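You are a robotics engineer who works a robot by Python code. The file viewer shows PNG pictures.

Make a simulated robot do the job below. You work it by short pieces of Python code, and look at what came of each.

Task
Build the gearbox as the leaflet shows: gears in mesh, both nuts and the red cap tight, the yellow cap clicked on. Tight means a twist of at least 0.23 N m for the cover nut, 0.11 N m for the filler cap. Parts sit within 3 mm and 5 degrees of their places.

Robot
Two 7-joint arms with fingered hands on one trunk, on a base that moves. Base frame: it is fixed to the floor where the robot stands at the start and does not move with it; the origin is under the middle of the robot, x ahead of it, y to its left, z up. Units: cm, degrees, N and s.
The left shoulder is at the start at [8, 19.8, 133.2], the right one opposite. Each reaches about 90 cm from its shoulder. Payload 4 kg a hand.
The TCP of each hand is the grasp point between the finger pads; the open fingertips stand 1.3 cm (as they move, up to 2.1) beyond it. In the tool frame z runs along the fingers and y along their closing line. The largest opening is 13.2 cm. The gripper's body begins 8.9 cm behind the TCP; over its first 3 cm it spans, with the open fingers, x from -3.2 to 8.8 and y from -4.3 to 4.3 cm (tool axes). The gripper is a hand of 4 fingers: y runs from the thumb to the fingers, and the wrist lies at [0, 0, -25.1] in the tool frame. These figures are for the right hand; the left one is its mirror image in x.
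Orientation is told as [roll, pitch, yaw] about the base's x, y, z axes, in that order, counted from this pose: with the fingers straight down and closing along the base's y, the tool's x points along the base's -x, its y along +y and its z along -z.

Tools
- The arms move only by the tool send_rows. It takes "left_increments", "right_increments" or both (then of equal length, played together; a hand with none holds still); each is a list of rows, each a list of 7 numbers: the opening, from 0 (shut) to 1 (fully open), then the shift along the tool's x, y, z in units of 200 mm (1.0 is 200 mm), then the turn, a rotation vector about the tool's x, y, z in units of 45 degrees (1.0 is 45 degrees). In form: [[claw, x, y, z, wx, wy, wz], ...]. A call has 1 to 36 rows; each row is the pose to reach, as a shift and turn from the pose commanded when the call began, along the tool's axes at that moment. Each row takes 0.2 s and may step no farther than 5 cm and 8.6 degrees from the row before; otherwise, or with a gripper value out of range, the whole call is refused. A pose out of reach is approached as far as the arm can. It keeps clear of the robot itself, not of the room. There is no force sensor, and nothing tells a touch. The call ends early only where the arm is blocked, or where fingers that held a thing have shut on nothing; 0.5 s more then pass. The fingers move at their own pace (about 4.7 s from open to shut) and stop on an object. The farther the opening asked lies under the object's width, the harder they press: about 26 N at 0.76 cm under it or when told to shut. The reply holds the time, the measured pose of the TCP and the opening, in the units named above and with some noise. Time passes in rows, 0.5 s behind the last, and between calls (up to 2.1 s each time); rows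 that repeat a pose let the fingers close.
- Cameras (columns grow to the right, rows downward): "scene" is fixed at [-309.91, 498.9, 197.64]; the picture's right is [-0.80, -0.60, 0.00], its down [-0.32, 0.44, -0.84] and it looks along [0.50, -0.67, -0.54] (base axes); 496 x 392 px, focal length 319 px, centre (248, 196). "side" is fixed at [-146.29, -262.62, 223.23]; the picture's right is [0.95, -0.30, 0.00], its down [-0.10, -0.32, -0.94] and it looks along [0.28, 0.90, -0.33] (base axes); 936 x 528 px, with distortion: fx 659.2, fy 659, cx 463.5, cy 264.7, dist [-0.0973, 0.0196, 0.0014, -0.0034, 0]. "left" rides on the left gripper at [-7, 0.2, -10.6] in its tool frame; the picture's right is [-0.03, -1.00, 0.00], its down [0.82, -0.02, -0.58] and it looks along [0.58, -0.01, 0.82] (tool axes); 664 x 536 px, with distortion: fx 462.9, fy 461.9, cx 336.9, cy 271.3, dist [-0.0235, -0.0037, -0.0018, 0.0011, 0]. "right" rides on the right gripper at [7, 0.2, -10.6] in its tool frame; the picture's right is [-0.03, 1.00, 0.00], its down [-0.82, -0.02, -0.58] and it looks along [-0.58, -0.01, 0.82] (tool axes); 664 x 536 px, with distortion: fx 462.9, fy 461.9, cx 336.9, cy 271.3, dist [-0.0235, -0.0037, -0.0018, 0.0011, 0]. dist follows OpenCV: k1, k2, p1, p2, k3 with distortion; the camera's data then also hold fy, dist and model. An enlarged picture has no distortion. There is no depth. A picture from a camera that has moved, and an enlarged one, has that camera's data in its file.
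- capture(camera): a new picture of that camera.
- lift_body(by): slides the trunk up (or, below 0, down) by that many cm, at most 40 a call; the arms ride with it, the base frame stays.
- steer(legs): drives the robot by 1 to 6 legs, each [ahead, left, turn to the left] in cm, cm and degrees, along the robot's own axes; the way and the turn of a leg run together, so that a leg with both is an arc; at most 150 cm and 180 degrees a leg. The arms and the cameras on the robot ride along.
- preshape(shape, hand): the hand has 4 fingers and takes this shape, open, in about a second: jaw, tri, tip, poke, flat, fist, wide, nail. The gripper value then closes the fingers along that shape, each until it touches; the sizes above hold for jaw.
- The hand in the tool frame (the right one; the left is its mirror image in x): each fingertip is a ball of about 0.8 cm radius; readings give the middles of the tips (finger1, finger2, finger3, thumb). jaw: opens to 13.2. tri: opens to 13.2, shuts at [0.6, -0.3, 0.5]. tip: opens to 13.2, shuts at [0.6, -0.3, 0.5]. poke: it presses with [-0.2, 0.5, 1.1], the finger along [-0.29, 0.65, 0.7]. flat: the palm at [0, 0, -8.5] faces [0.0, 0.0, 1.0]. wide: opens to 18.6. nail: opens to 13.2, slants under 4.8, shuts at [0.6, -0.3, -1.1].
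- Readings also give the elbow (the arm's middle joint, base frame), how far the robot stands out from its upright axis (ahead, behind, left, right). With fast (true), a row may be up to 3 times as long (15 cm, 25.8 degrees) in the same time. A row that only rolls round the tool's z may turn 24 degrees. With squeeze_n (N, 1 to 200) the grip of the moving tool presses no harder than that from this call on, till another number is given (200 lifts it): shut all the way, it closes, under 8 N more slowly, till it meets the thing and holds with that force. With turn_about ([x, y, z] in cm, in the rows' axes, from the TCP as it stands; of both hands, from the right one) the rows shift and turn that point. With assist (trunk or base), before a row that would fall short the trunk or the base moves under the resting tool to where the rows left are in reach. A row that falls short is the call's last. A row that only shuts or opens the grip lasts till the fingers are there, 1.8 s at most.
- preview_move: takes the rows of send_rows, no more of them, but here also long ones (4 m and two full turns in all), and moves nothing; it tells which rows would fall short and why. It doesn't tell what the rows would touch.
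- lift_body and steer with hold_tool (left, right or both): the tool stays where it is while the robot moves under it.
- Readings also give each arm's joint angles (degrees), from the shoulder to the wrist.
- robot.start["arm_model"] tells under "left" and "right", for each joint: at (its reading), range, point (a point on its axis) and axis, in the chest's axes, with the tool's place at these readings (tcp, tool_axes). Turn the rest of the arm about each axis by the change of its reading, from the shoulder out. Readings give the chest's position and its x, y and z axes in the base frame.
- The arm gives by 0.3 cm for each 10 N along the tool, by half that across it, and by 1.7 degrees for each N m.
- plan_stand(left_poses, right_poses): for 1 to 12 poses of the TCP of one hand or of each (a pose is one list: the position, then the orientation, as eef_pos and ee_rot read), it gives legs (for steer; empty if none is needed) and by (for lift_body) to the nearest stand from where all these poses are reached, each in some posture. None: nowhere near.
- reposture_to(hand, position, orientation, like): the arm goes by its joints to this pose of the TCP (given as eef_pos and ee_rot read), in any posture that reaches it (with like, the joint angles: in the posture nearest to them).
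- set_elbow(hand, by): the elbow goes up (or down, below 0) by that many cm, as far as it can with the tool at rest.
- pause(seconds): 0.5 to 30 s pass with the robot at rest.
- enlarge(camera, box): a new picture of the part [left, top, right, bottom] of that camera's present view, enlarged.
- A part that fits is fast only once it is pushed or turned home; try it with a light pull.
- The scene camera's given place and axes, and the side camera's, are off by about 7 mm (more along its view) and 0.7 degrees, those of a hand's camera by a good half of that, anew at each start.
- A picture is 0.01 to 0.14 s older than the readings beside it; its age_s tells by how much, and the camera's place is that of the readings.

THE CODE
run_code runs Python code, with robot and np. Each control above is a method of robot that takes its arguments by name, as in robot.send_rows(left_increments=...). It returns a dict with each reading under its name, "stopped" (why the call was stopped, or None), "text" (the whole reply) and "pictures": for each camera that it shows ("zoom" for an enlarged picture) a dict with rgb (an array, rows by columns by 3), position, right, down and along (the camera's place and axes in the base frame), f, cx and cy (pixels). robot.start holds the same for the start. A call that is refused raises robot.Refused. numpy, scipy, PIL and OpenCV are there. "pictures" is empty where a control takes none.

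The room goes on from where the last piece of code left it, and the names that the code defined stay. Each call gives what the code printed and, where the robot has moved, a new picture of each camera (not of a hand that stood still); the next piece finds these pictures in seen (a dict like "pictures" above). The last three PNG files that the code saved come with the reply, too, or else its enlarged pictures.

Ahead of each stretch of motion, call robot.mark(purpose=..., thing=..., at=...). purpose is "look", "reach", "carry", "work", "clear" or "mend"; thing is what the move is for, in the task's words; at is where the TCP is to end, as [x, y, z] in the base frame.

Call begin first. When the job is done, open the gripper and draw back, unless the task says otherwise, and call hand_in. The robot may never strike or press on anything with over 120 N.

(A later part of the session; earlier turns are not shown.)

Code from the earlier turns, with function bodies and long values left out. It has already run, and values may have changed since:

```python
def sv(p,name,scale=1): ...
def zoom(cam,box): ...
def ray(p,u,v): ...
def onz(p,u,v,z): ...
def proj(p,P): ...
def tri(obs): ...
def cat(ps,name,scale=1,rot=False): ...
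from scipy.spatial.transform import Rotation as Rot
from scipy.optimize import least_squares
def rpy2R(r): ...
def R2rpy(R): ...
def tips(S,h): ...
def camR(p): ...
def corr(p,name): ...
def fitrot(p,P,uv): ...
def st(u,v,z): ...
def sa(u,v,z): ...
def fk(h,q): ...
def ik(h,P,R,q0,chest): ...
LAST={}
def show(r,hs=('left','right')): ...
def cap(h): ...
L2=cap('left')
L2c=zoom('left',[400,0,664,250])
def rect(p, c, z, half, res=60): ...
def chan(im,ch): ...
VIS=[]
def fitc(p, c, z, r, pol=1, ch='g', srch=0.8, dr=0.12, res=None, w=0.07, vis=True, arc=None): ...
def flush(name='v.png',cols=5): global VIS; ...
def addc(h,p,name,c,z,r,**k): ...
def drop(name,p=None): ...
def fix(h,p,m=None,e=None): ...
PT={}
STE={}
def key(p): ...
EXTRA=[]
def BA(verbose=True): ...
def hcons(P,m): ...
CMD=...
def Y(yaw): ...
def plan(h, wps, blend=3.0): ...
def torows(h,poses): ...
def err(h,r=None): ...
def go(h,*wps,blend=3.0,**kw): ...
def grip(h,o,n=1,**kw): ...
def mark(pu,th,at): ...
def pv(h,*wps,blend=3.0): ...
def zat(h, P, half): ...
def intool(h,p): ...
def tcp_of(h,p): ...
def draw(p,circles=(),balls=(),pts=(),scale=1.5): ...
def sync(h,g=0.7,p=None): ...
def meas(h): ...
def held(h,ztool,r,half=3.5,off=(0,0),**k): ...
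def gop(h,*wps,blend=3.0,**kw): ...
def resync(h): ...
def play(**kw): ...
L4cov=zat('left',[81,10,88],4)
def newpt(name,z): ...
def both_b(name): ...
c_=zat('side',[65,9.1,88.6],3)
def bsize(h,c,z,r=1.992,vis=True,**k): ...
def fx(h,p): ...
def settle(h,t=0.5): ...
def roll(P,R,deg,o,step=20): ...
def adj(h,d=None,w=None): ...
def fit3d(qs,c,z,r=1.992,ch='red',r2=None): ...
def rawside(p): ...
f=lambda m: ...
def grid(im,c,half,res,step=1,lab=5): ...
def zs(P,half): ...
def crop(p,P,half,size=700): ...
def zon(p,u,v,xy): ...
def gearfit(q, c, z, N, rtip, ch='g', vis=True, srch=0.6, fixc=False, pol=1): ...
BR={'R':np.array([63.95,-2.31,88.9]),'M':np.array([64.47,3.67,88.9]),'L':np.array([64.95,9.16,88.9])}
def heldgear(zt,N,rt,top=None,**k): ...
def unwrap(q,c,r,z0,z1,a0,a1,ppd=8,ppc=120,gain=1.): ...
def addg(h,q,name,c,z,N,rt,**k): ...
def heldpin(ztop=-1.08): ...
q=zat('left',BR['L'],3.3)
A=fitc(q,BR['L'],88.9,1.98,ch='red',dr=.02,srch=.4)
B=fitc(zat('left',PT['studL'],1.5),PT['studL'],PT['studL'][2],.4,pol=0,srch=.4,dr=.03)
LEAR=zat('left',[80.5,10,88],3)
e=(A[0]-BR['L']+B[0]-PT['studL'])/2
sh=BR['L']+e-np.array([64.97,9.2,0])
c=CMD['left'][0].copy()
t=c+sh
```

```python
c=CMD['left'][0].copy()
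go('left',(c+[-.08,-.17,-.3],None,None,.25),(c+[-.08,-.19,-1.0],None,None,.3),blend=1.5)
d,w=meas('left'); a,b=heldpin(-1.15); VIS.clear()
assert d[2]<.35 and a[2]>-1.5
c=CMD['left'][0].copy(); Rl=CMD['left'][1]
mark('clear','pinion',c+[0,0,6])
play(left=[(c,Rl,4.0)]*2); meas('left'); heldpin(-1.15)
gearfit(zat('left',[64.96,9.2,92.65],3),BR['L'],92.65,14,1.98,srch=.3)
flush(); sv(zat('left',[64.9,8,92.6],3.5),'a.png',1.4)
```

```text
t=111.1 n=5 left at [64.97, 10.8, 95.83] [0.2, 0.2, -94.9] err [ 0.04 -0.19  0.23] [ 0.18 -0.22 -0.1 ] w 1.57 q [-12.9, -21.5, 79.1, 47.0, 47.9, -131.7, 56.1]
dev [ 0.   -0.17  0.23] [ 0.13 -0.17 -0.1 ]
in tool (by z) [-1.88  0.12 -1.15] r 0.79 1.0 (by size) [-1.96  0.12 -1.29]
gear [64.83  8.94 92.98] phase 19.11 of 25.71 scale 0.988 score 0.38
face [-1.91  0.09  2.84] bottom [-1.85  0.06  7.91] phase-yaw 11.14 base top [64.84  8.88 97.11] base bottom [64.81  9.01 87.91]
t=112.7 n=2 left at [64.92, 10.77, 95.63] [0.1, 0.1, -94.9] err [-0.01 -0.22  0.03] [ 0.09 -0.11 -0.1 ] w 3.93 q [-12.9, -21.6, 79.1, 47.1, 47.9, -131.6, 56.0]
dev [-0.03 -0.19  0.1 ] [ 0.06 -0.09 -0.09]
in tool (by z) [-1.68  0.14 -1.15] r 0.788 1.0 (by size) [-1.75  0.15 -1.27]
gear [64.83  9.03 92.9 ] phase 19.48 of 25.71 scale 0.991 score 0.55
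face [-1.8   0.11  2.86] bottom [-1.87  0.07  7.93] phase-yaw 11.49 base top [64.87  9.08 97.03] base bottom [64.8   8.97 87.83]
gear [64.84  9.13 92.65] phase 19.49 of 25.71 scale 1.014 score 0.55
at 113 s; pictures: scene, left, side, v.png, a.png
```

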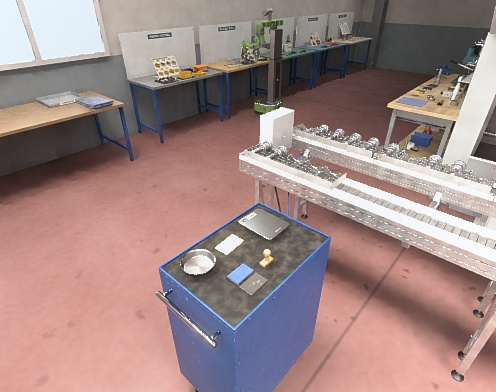

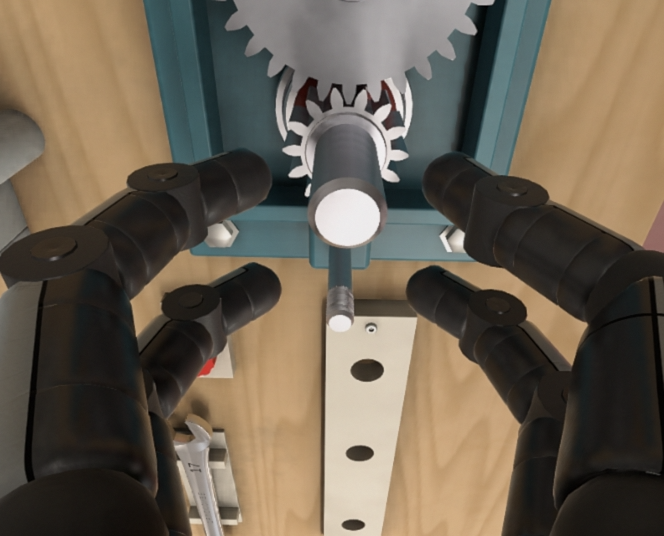

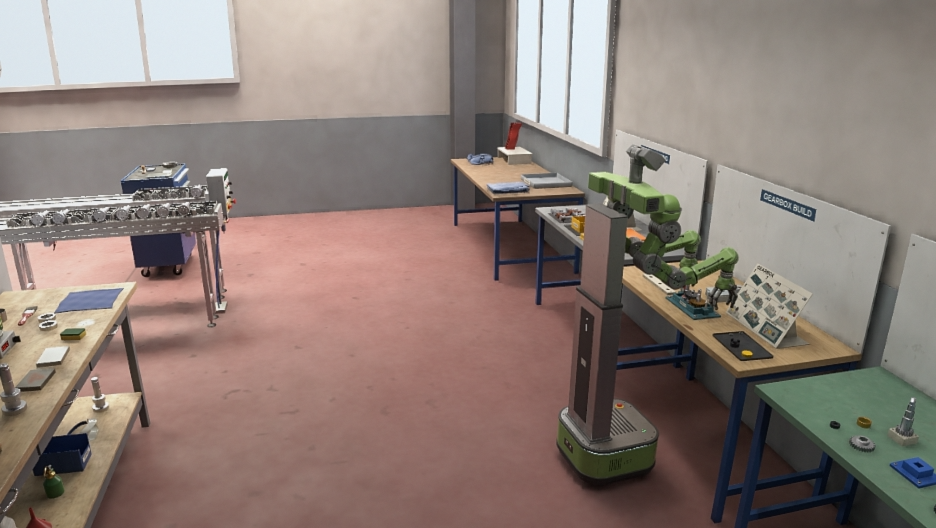

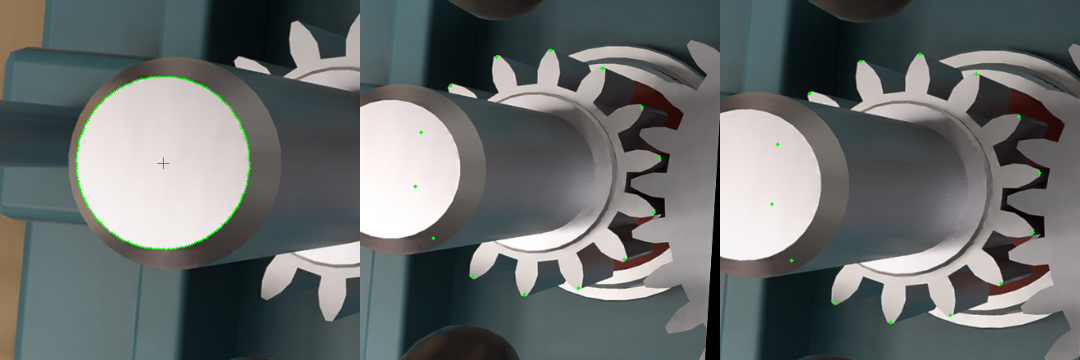

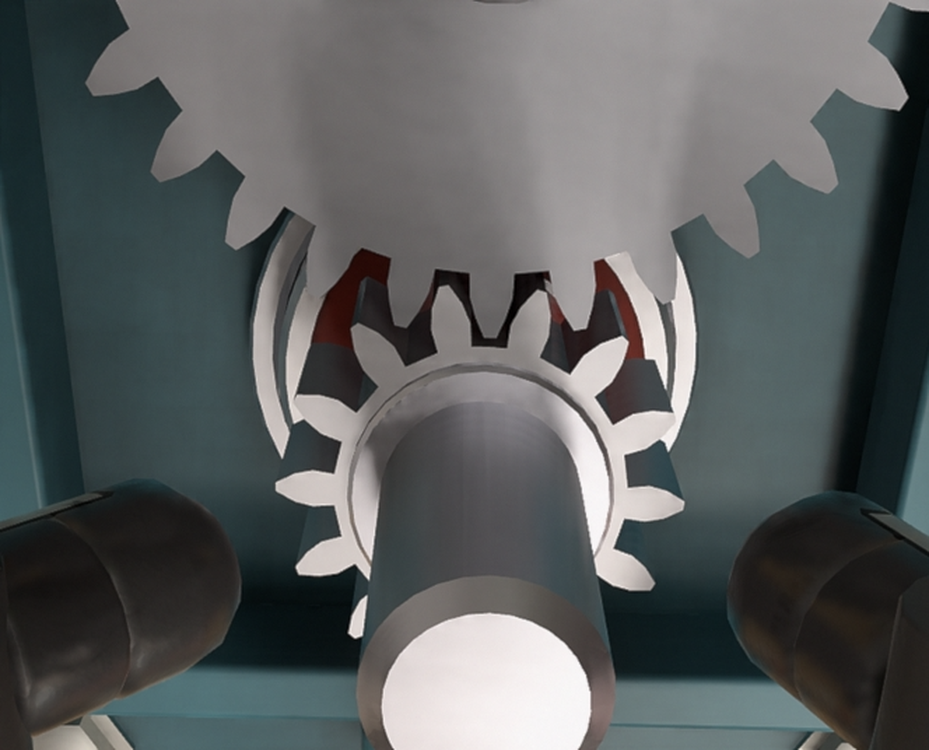

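```python
SCv=fix('side',rawside(c_))
for n,z in (('earO',89.3),('bossO',90.3),('bossM',90.3)): newpt(n,z)
addc('left',fx('left',L2c),'earO',(80.6,10.2),89.3,1.5,srch=1,dr=.15)
addc('left',fx('left',L4cov),'earO',(80.6,10.2),89.3,1.5,srch=1,dr=.15)
addc('left',fx('left',LEAR),'earO',(80.6,10.2),89.3,1.5,srch=1,dr=.15)
addc('left',fx('left',L2c),'bossO',(87.65,9.4),90.3,1.35,ch='yel',srch=1,dr=.15)
print(fitc(fx('left',L2c),(93.6,8.7),90.3,1.35,ch='yel',srch=1,dr=.15))
print(fitc(fx('left',L4cov),(80.6,10.2),89.3,.6,pol=-1,srch=1,dr=.2))
for c in ((87.65,9.4),(93.6,8.7),(99,8)): print(fitc(SCv,c,90.3,1.35,ch='yel',srch=1,dr=.15))
flush()
c0=(91,9); cat([grid(rect(fx('left',L2),c0,91.9,13,32),c0,13,32),grid(rect(SCv,c0,91.9,13,32),c0,13,32)],'a.png')
```

```text
earO [80.73 10.22 89.3 ] 1.243 0.7
earO [80.73 10.2  89.3 ] 1.241 0.77
earO [80.51 10.1  89.3 ] 1.236 0.64
bossO [87.8   9.42 90.3 ] 1.27 1.0
(array([93.83,  8.77, 90.3 ]), np.float64(1.2845806588991089), np.float64(0.49))
(array([80.73, 10.18, 89.3 ]), np.float64(0.5572045595738182), np.float64(0.94))
(array([88.01,  9.52, 90.3 ]), np.float64(1.2746839594433448), np.float64(0.33))
(array([94.06,  8.9 , 90.3 ]), np.float64(1.284475935451983), np.float64(0.38))
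(array([99.51,  8.34, 90.3 ]), np.float64(1.2027255142301674), np.float64(0.21))
at 113 s; pictures: v.png, a.png
```

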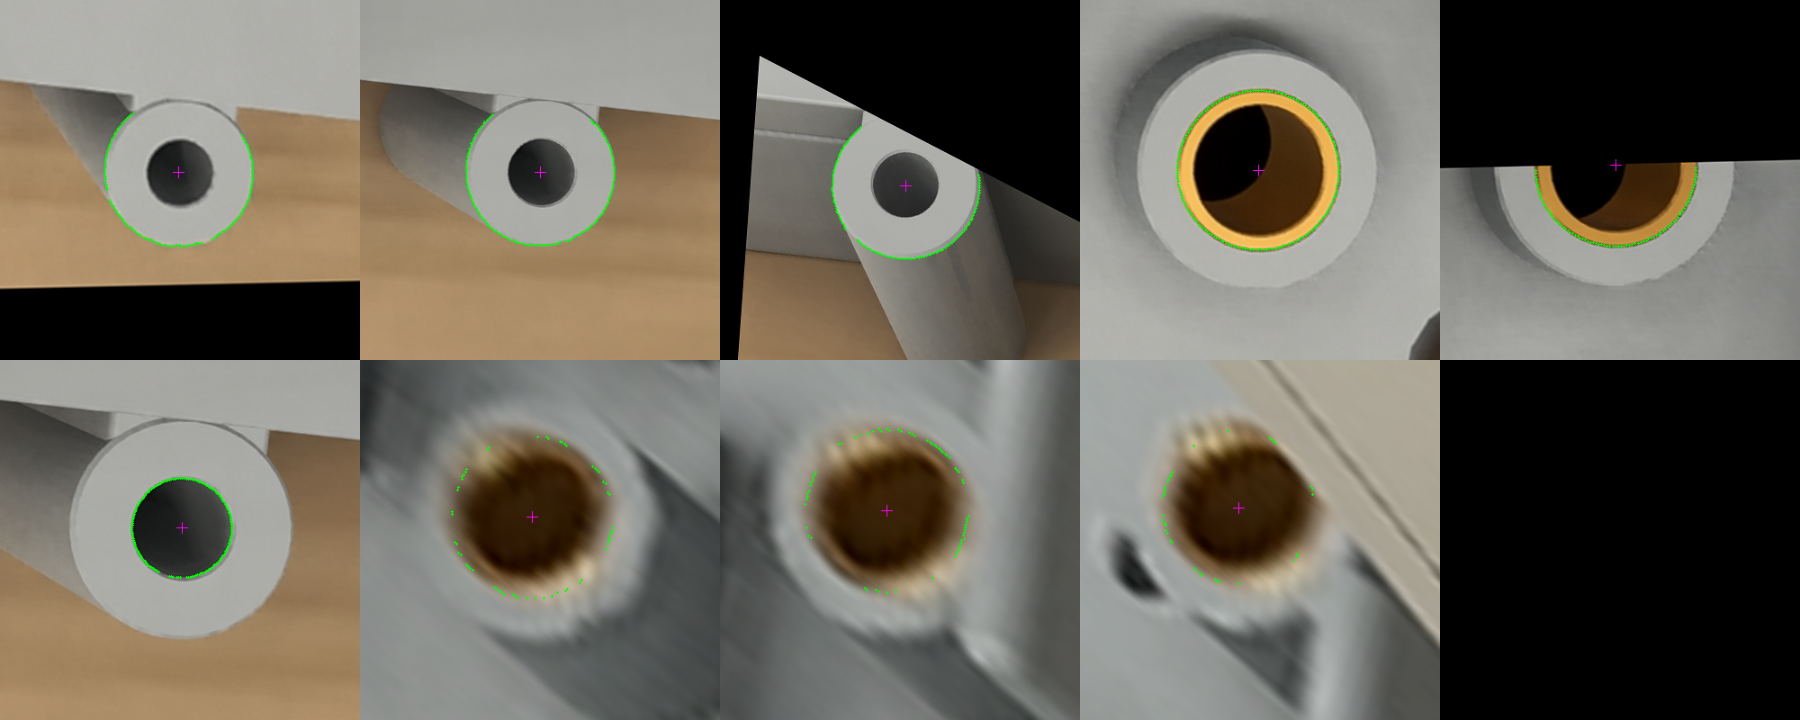

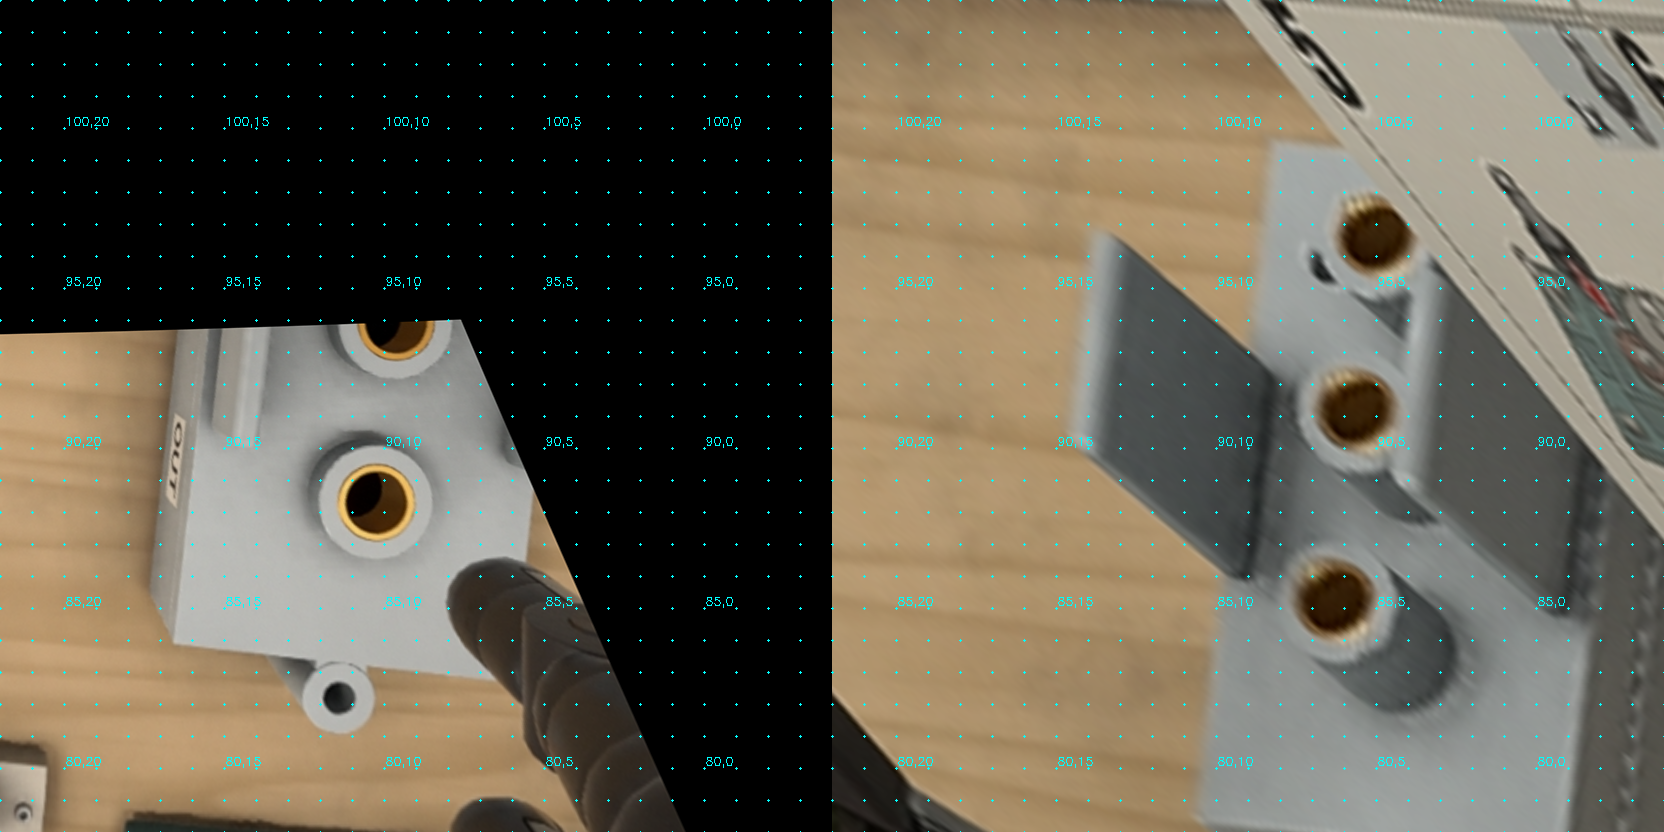

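```python
adj('left',d=np.array([-.02,-.12,.05]),w=np.array([.08,-.1,0]))
c=CMD['left'][0].copy()
mark('reach','cover',[92.8,8.88,91.2])
gop('left',(c+[0,0,3.6],None,13.2,1.8),([83.8,8.9,98.5],-186.2,None,3))
meas('left')
def steer(d):
    b0=np.array(LAST['robot x, y, heading']); r=robot.steer(legs=[[d,0,0]]); LAST.update({k:v for k,v in r.items() if k!='pictures'}); print(r['stopped'],r['robot x, y, heading'],r['chest position'])
    b1=np.array(r['robot x, y, heading']); Rz=Rot.from_euler('z',b1[2]-b0[2],degrees=True).as_matrix()
    for h in CMD:
        CMD[h]=[np.r_[b1[:2],0]+Rz@(CMD[h][0]-np.r_[b0[:2],0]),Rz@CMD[h][1]]; print(h,CMD[h][0],end=' '); meas(h)
steer(9)
```

```text
t=116.3 n=15 left at [83.91, 9.08, 98.53] [0.0, 0.1, 173.8] err [0.11 0.18 0.03] [-0.01 -0.1   0.  ] w 12.99 q [-10.6, 43.7, 25.1, 28.6, 40.9, -120.1, -44.8]
dev [ 0.16  0.2  -0.02] [ 0.03 -0.01  0.02]
None [26.24, 0.18, 0.4] [26.92, -0.07, 138.29]
left [92.44  9.67 98.5 ] dev [ 0.63 -0.66 -0.04] [ 0.12  0.03 -0.3 ]
right [ 71.35 -21.38  97.  ] dev [ 0.19 -0.71 -0.11] [ 0.08 -0.15 -0.39]
at 118 s; pictures: scene, right, left, side
```

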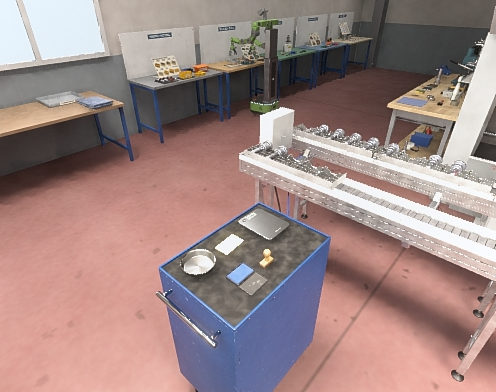

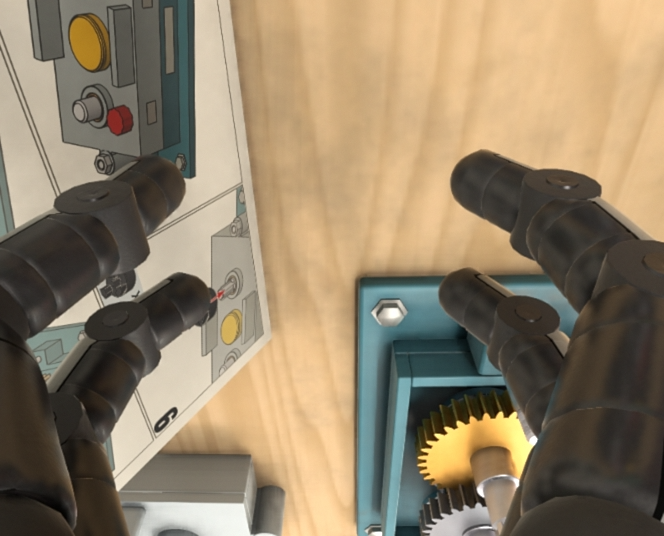

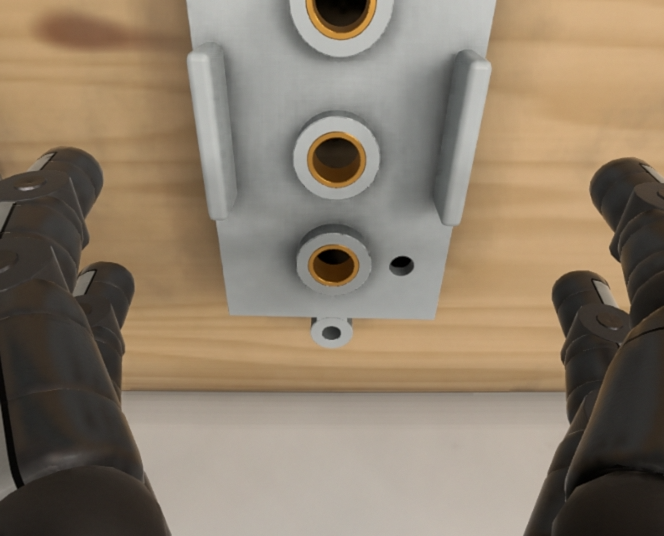

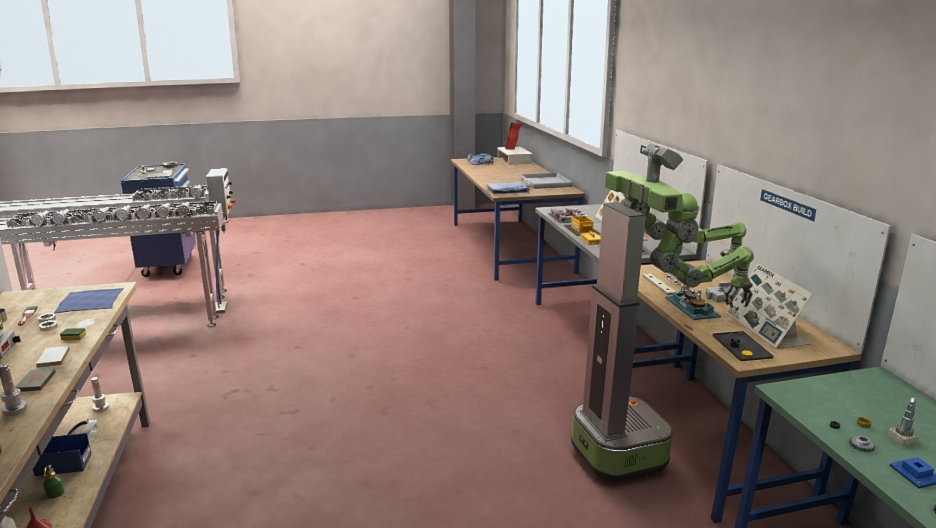

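```python
resync('left'); resync('right')
for n,z in (('bossM',90.2),('bossI',90.2),('earI',89.15),('fill',89.25)): newpt(n,z)
addc('left',fx('left',L2c),'bossM',(93.8,8.77),90.2,1.27,ch='yel',srch=.4,dr=.02)
addc('left',zat('left',[87.8,9.4,90.2],2.5),'bossO',(87.8,9.42),90.2,1.27,ch='yel',srch=.6,dr=.03)
addc('left',zat('left',[93.8,8.8,90.2],2.5),'bossM',(93.8,8.77),90.2,1.27,ch='yel',srch=.6,dr=.03)
addc('left',zat('left',[99.3,8.2,90.2],2.5),'bossI',(99.3,8.2),90.2,1.27,ch='yel',srch=.6,dr=.03)
addc('left',zat('left',[104.8,7.6,89.15],2.5),'earI',(104.8,7.6),89.15,.556,pol=-1,srch=.8,dr=.04)
addc('left',zat('left',[100.2,11.6,89.25],2.5),'fill',(100.2,11.6),89.25,.65,pol=-1,srch=.8,dr=.2)
for p in (L2c,L4cov,LEAR): addc('left',fx('left',p),'earO',(80.7,10.2),89.15,.556,pol=-1,srch=.5,dr=.04)
EXTRA.append(lambda P,m:np.r_[P['bossO'][2]-P['bossM'][2],P['bossI'][2]-P['bossM'][2],P['earO'][2]-P['earI'][2],np.linalg.norm(P['earO']-P['earI'])-np.linalg.norm(P['studL']-P['studR']),np.linalg.norm(P['bossO']-P['bossM'])-6,np.linalg.norm(P['bossI']-P['bossM'])-5.5,(P['fill'][2]-P['earI'][2])*.2]/.02)
BA(); flush()
c0=(94,9); cat([grid(rect(fx('left',cap('left')),c0,92.05,8,50),c0,8,50)],'a.png'); print(STE[key(cap('left'))],CMD['left'][0],tcp_of('left',cap('left'))[0])
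```

```text
bossM [93.83  8.71 90.2 ] 1.29 0.49
bossO [87.59  9.38 90.2 ] 1.294 0.5
bossM [93.67  8.7  90.2 ] 1.297 1.0
bossI [99.27  8.09 90.2 ] 1.299 1.0
earI [104.87   7.48  89.15] 0.566 1.0
fill [100.24  11.67  89.25] 0.667 0.69
earO [80.64 10.13 89.15] 0.559 0.91
earO [80.7  10.11 89.15] 0.56 0.93
earO [80.63 10.15 89.15] 0.552 1.0
mount L [-0.29  0.21 -0.4  -0.11  0.04  0.14] [0.07 0.08 0.08 0.13 0.15 0.13]
mount R [ 0.38  0.19  0.01  0.5   0.17 -0.32] [0.06 0.07 0.07 0.1  0.11 0.09]
  b1 [ 57.25 -35.56  86.95] r 1.995 res [0.   0.01 0.01 0.01 0.01 0.02]
  b2 [ 64.73 -42.13  86.95] r 1.99 res [0.   0.01 0.  ]
  bossI [99.14  8.18 90.4 ] r 1.277 res [0.01]
  bossM [93.67  8.79 90.39] r 1.277 res [0.02 0.01]
  bossO [87.7   9.45 90.39] r 1.268 res [0.   0.02]
  brTop [63.97 -2.18 97.43] r 0.606 res [0.01]
  darkTop [65.09 34.67 92.42] r 0.779 res [0.   0.   0.   0.01 0.  ]
  earI [104.68   7.58  89.32] r 0.558 res [0.01]
  earO [80.62 10.19 89.31] r 0.553 res [0.   0.01 0.02]
  fill [100.21  11.71  89.32] r 0.661 res [0.]
  hb [64.77  8.69 92.6 ] r 2.0 res [0. 0.]
  hb2 [65.06  9.44 89.6 ] r 1.992 res [0.01 0.01]
  nut1 [ 62.34 -33.15  86.36] r 0.528 res [0.01 0.01 0.   0.01 0.01 0.01]
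  nut2 [ 68.12 -32.83  86.36] r 0.529 res [0.01 0.   0.01 0.01 0.01 0.  ]
  pinTop [64.33 25.75 94.69] r 0.777 res [0.01 0.01 0.   0.   0.01 0.01 0.  ]
  seatL [64.92  9.22 88.14] r 2.724 res [0.01 0.02 0.02 0.02 0.03]
  seatM [64.44  3.74 88.14] r 2.722 res [0.03 0.02 0.01 0.  ]
  seatR [63.94 -2.25 88.13] r 2.741 res [0.02 0.02 0.01 0.01 0.  ]
  studL [65.4  14.75 94.56] r 0.398 res [0.01 0.02 0.01 0.02 0.   0.01 0.01 0.02]
  studR [63.33 -9.35 94.56] r 0.408 res [0.01 0.02 0.  ]
[ 0.02  0.04 -0.07  0.01  0.01  0.  ] [93.06  9.01 98.46] [93.08  9.08 98.47]
at 118 s; pictures: v.png, a.png
```

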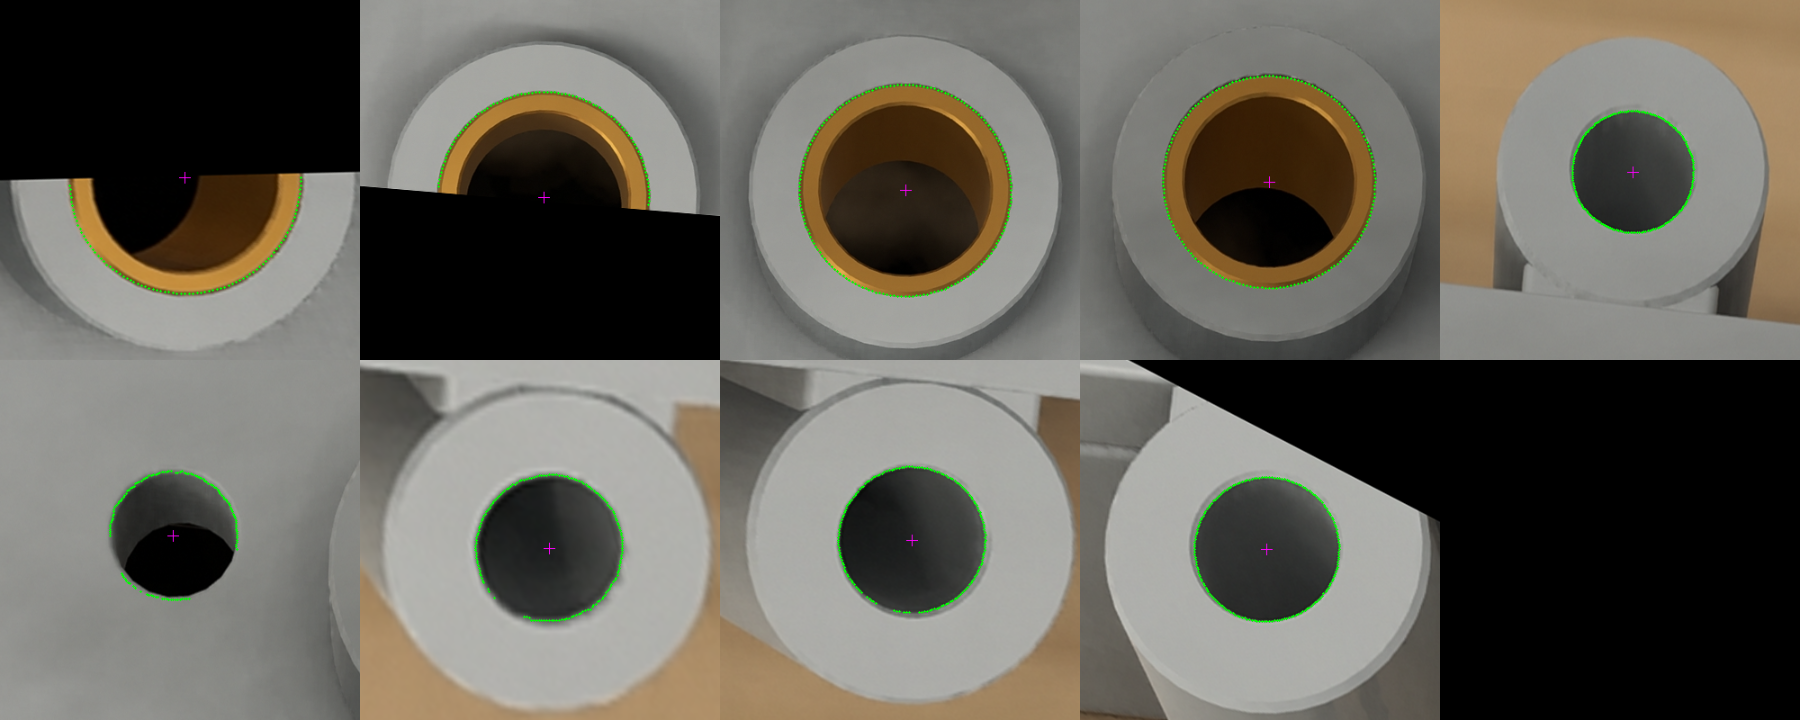

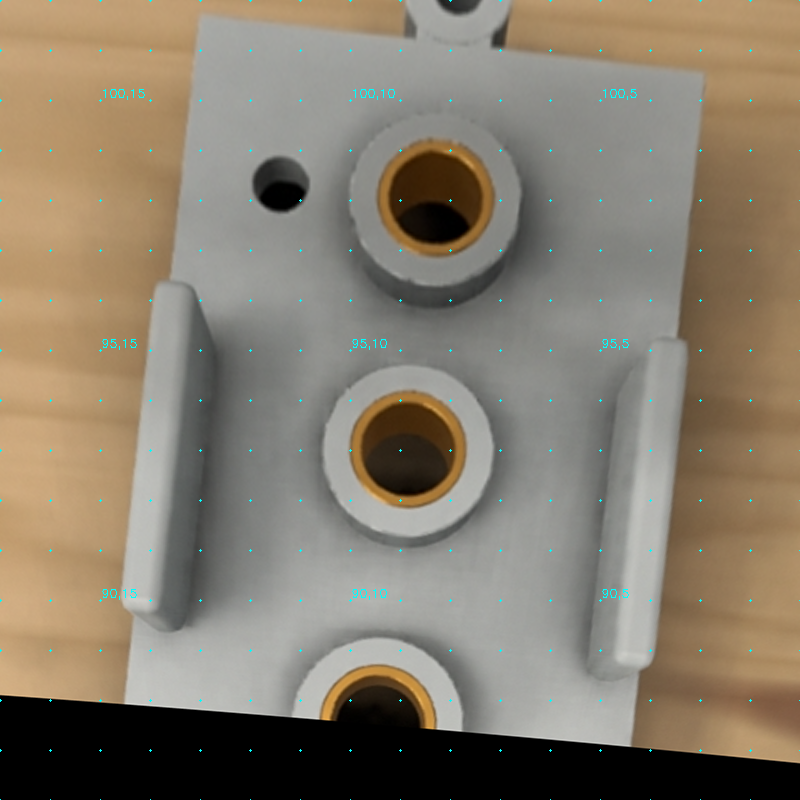

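```python
CC=(PT['earO']+PT['earI'])/2; uC=(PT['earI']-PT['earO']); aC=np.degrees(np.arctan2(uC[1],uC[0])); print(CC,aC)
RC=Rot.from_euler('z',aC,degrees=True).as_matrix(); CM={n:RC.T@(PT[n]-CC) for n in ('earO','bossO','bossM','bossI','earI','fill')}; print(CM)
gop('left',([CC[0],CC[1],94],180+aC,12.3,2),([CC[0],CC[1],91.1],None,None,1.0),blend=2)
d,w=meas('left'); assert d[2]<.3
grip('left',9.5,2,squeeze_n=200); meas('left')
def covpose(guess=None,vis=True):
    # cover pose in the left tool frame from the left camera
    p=cap('left'); P_,R_=tcp_of('left',p); x=np.array([0,0,1.8,0,0,0.]) if guess is None else guess.copy(); F=np.diag([1.,-1,-1])
    def W(x,n): return P_+R_@(x[:3]+Rot.from_rotvec(np.radians(x[3:])).apply(F@CM[n]))
    ob=[]
    for n,r,k in (('bossM',1.275,dict(ch='yel')),('bossI',1.275,dict(ch='yel')),('bossO',1.275,dict(ch='yel')),('earI',.556,dict(pol=-1)),('fill',.661,dict(pol=-1))):
        c=W(x,n); q=zat('left',c,r+1); C,rr,ql=fitc(q,c,c[2],r,srch=.5,dr=.05,vis=vis,**k)
        if ql>.45: ob.append((n,q['position'],C-q['position'],rr/r))
    def f(x): return np.concatenate([np.r_[np.cross(d/np.linalg.norm(d),W(x,n)-o)/.015,((W(x,n)-o)[2]*k/d[2]-1)/.01] for n,o,d,k in ob]+[x[3:5]/1.5])
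    s_=least_squares(f,x,loss='soft_l1'); print('cover in tool',s_.x,[o[0] for o in ob],'cost',round(s_.cost,1)); return s_.x,{n:W(s_.x,n) for n in CM}
XC,_=covpose(); flush()
```

```text
[92.65  8.88 89.32] -6.198831636398249
{'earO': array([-12.1,   0. ,  -0. ]), 'bossO': array([-4.98,  0.03,  1.07]), 'bossM': array([1.03, 0.02, 1.08]), 'bossI': array([6.53, 0.  , 1.08]), 'earI': array([12.1,  0. ,  0. ]), 'fill': array([7.21, 3.63, 0.  ])}
t=120.0 n=7 left at [92.5, 8.89, 91.26] [-0.1, 0.0, 173.8] err [-0.15  0.01  0.16] [ 0.1  -0.01 -0.  ] w 12.22 q [-10.7, 47.1, 13.0, 26.8, 33.1, -105.1, -52.4]
dev [-0.15  0.02  0.1 ] [ 0.1   0.02 -0.02]
t=121.1 n=2 left at [92.43, 8.69, 91.19] [-0.1, 0.0, 173.9] err [-0.22 -0.19  0.09] [ 0.1  -0.01  0.1 ] w 10.49 q [-10.8, 47.2, 13.0, 26.7, 33.1, -105.1, -52.2]
tips [[-1.78, 5.92, 0.54], [1.75, 5.88, 0.6], [1.85, -5.98, 0.52], [-1.85, -6.13, 0.6]]
dev [-0.18 -0.16  0.11] [0.07 0.06 0.09]
cover in tool [0.25 0.   1.96 0.15 0.33 0.09] ['bossM', 'bossI', 'bossO', 'earI', 'fill'] cost 1.5
at 121 s; pictures: scene, left, side, v.png
```

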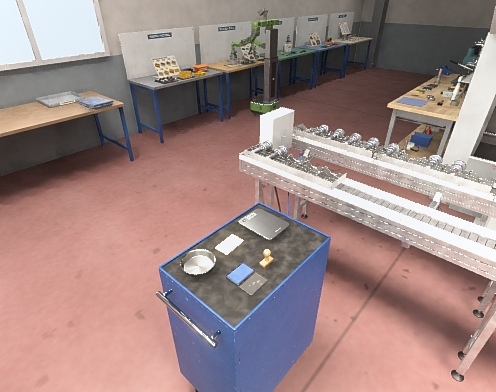

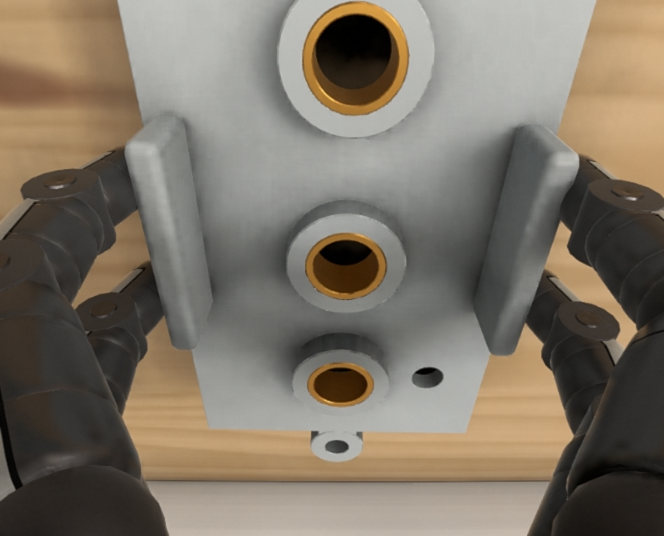

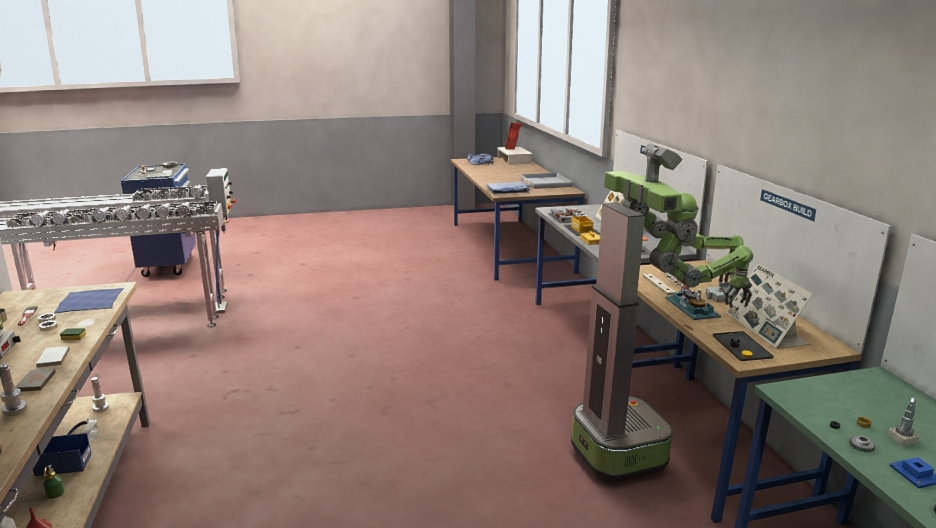

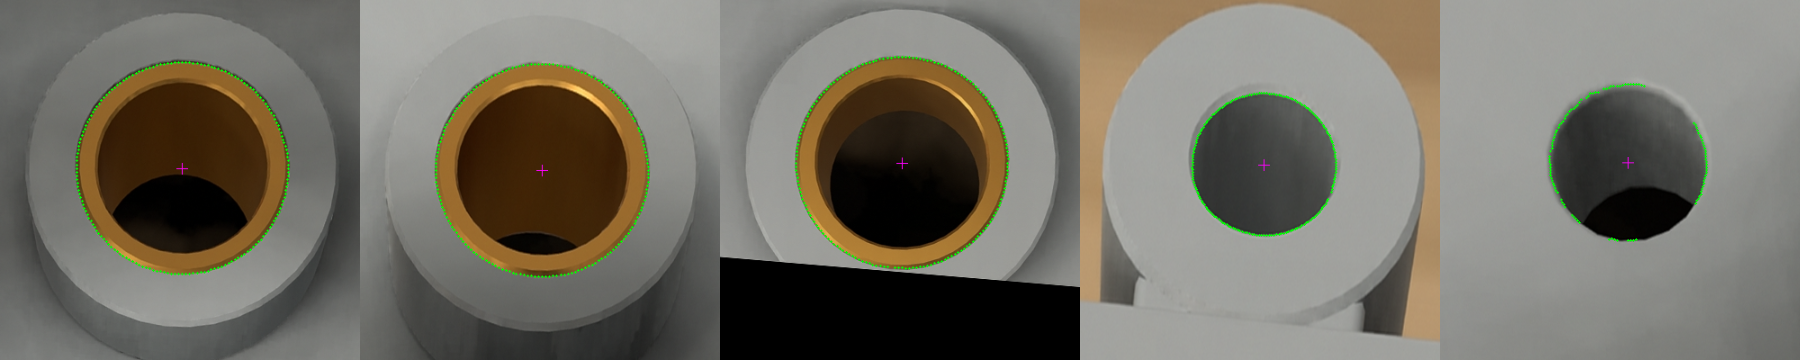

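```python
adj('left',d=np.array([-.16,-.05,.1]))
c=CMD['left'][0].copy(); HC=(PT['studL']+PT['studR'])/2; uH=PT['studL']-PT['studR']; aH=np.degrees(np.arctan2(uH[1],uH[0])); print(HC,aH)
mark('carry','cover',[HC[0],HC[1],95.4])
gop('left',(c+[0,0,2],None,None,.8),([87,9,105.2],-155,None,2.5,6))
meas('left'); XC2,_=covpose(XC); VIS.clear()
assert abs(XC2[2]-XC[2])<.4 and abs(XC2[4])<3
steer(-9); resync('left'); resync('right')
XC2,_=covpose(XC2); flush()
```

```text
[64.36  2.7  94.56] 85.09001241266091
t=123.6 n=10 left at [86.91, 9.07, 105.16] [0.1, 0.1, -155.0] err [-0.09  0.07 -0.04] [-0.05 -0.13 -0.  ] w 10.42 q [-11.6, 21.8, 56.9, 31.5, 55.5, -142.0, 2.0]
dev [-0.1   0.11 -0.13] [-0.11 -0.18 -0.  ]
cover in tool [ 0.25  0.    1.99 -0.01  0.52  0.09] ['bossM', 'bossI', 'bossO', 'earI', 'fill'] cost 1.6
None [17.19, 0.07, 0.2] [17.09, 0.01, 138.65]
left [ 78.02   8.68 105.2 ] dev [-0.49  0.54  0.1 ] [-0.14 -0.17  0.21]
right [ 62.46 -22.36  96.89] dev [-0.56  0.35  0.21] [-0.01 -0.14  0.18]
cover in tool [0.25 0.   1.99 0.02 0.5  0.1 ] ['bossM', 'bossI', 'bossO', 'earI', 'fill'] cost 1.7
at 125 s; pictures: scene, right, left, side, v.png
```

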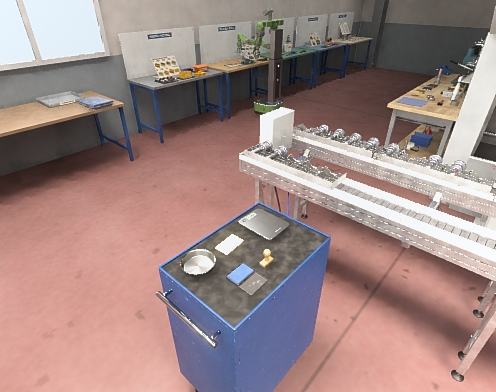

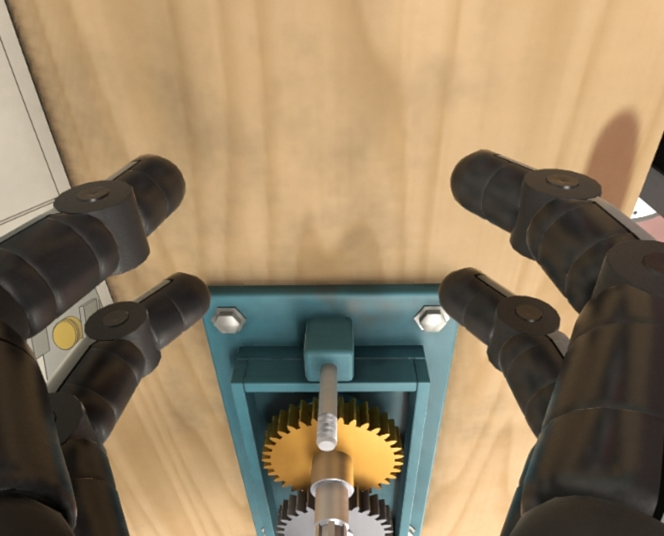

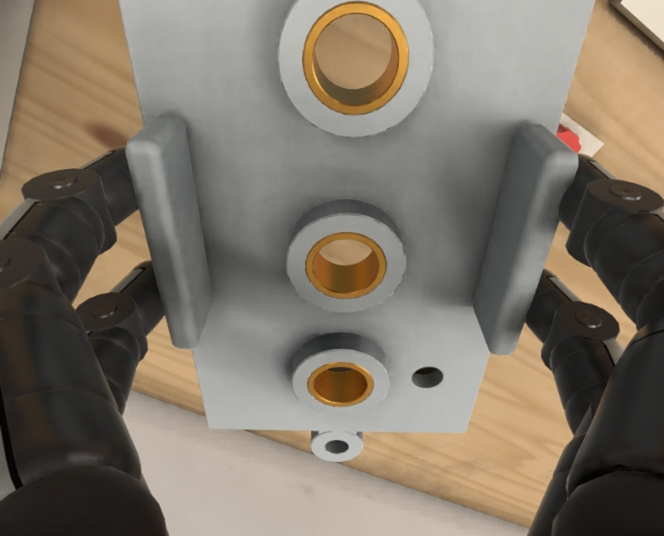

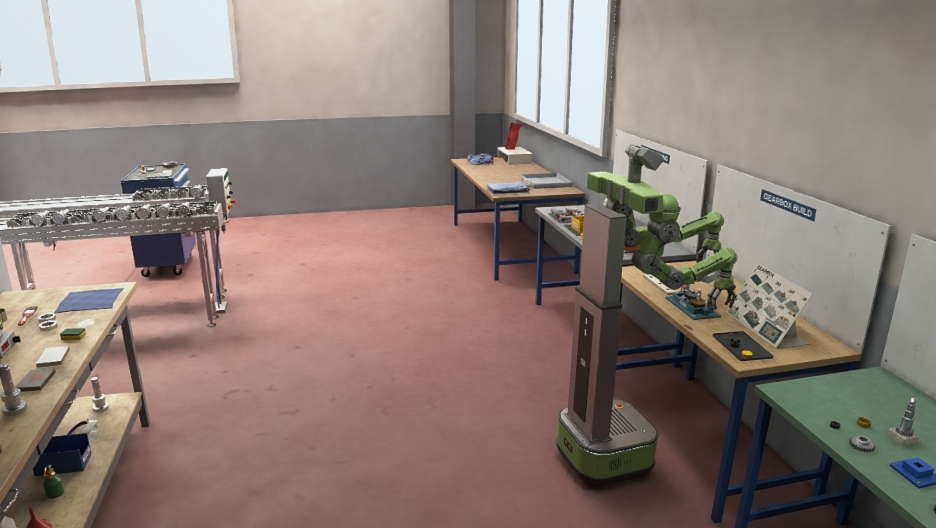

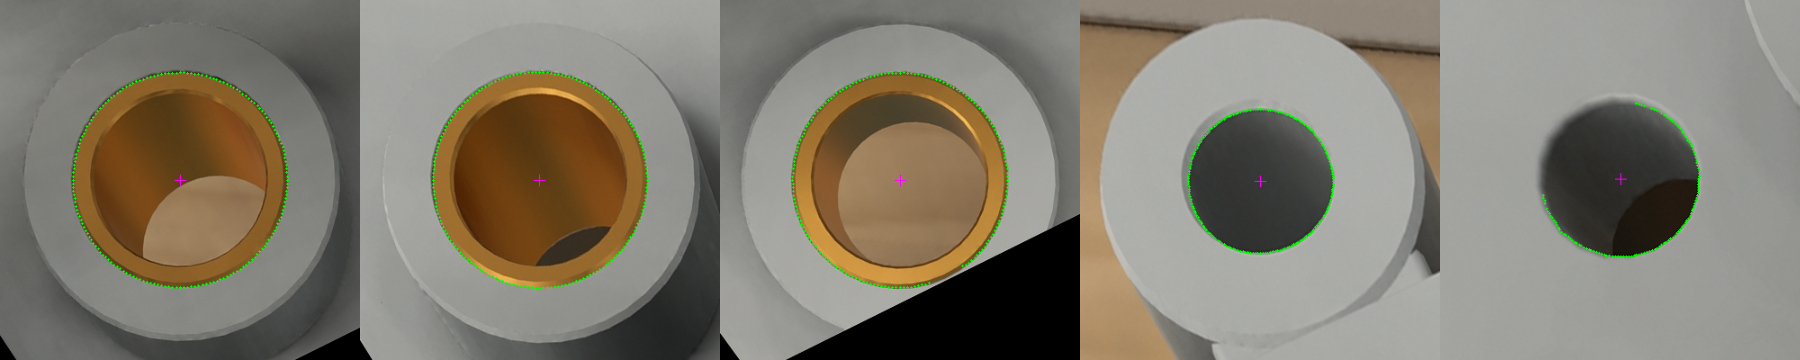

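```python
Rc=Rot.from_rotvec(np.radians([-.05,.25,.1])).as_matrix()@np.diag([1.,-1,-1]); RT=Rot.from_euler('z',aH,degrees=True).as_matrix()@Rc.T
t=np.array([HC[0],HC[1],99.15])-RT@XC2[:3]; print(t,R2rpy(RT))
gop('left',([t[0]+1.5,t[1]+.5,105],RT,None,2.5,6),([t[0],t[1],104.6],None,None,1.0),(t,None,None,.9))
meas('left'); XC2,Wc=covpose(XC2); print(Wc); VIS.clear()
a=zat('right',[63.33,-9.35,96],4); b=zat('left',[63.95,-2.25,99],1.6); sd=zs([64,2,95],10); cat([a,b],'a.png',1.3); sv(crop(sd,[64,2,95],14,1100),'b.png')
```

```text
[ 64.34   2.46 101.14] [ -0.05  -0.25 -94.81]
t=129.4 n=18 left at [64.85, 2.29, 100.95] [-0.2, -0.2, -94.9] err [ 0.51 -0.17 -0.19] [ 0.06  0.15 -0.09] w 10.43 q [-23.8, -14.7, 85.9, 37.4, 53.5, -139.1, 72.2]
dev [ 0.5  -0.09 -0.22] [ 0.    0.14 -0.09]
cover in tool [0.29 0.   2.05 0.05 0.56 0.09] ['bossM', 'bossI', 'bossO', 'earI', 'fill'] cost 2.3
{'earO': array([63.81, -9.32, 98.8 ]), 'bossO': array([64.4 , -2.24, 99.91]), 'bossM': array([64.94,  3.75, 99.93]), 'bossI': array([65.43,  9.23, 99.96]), 'earI': array([65.91, 14.78, 98.9 ]), 'fill': array([61.87, 10.23, 98.9 ])}
at 129 s; pictures: scene, right, left, side, a.png, b.png
```

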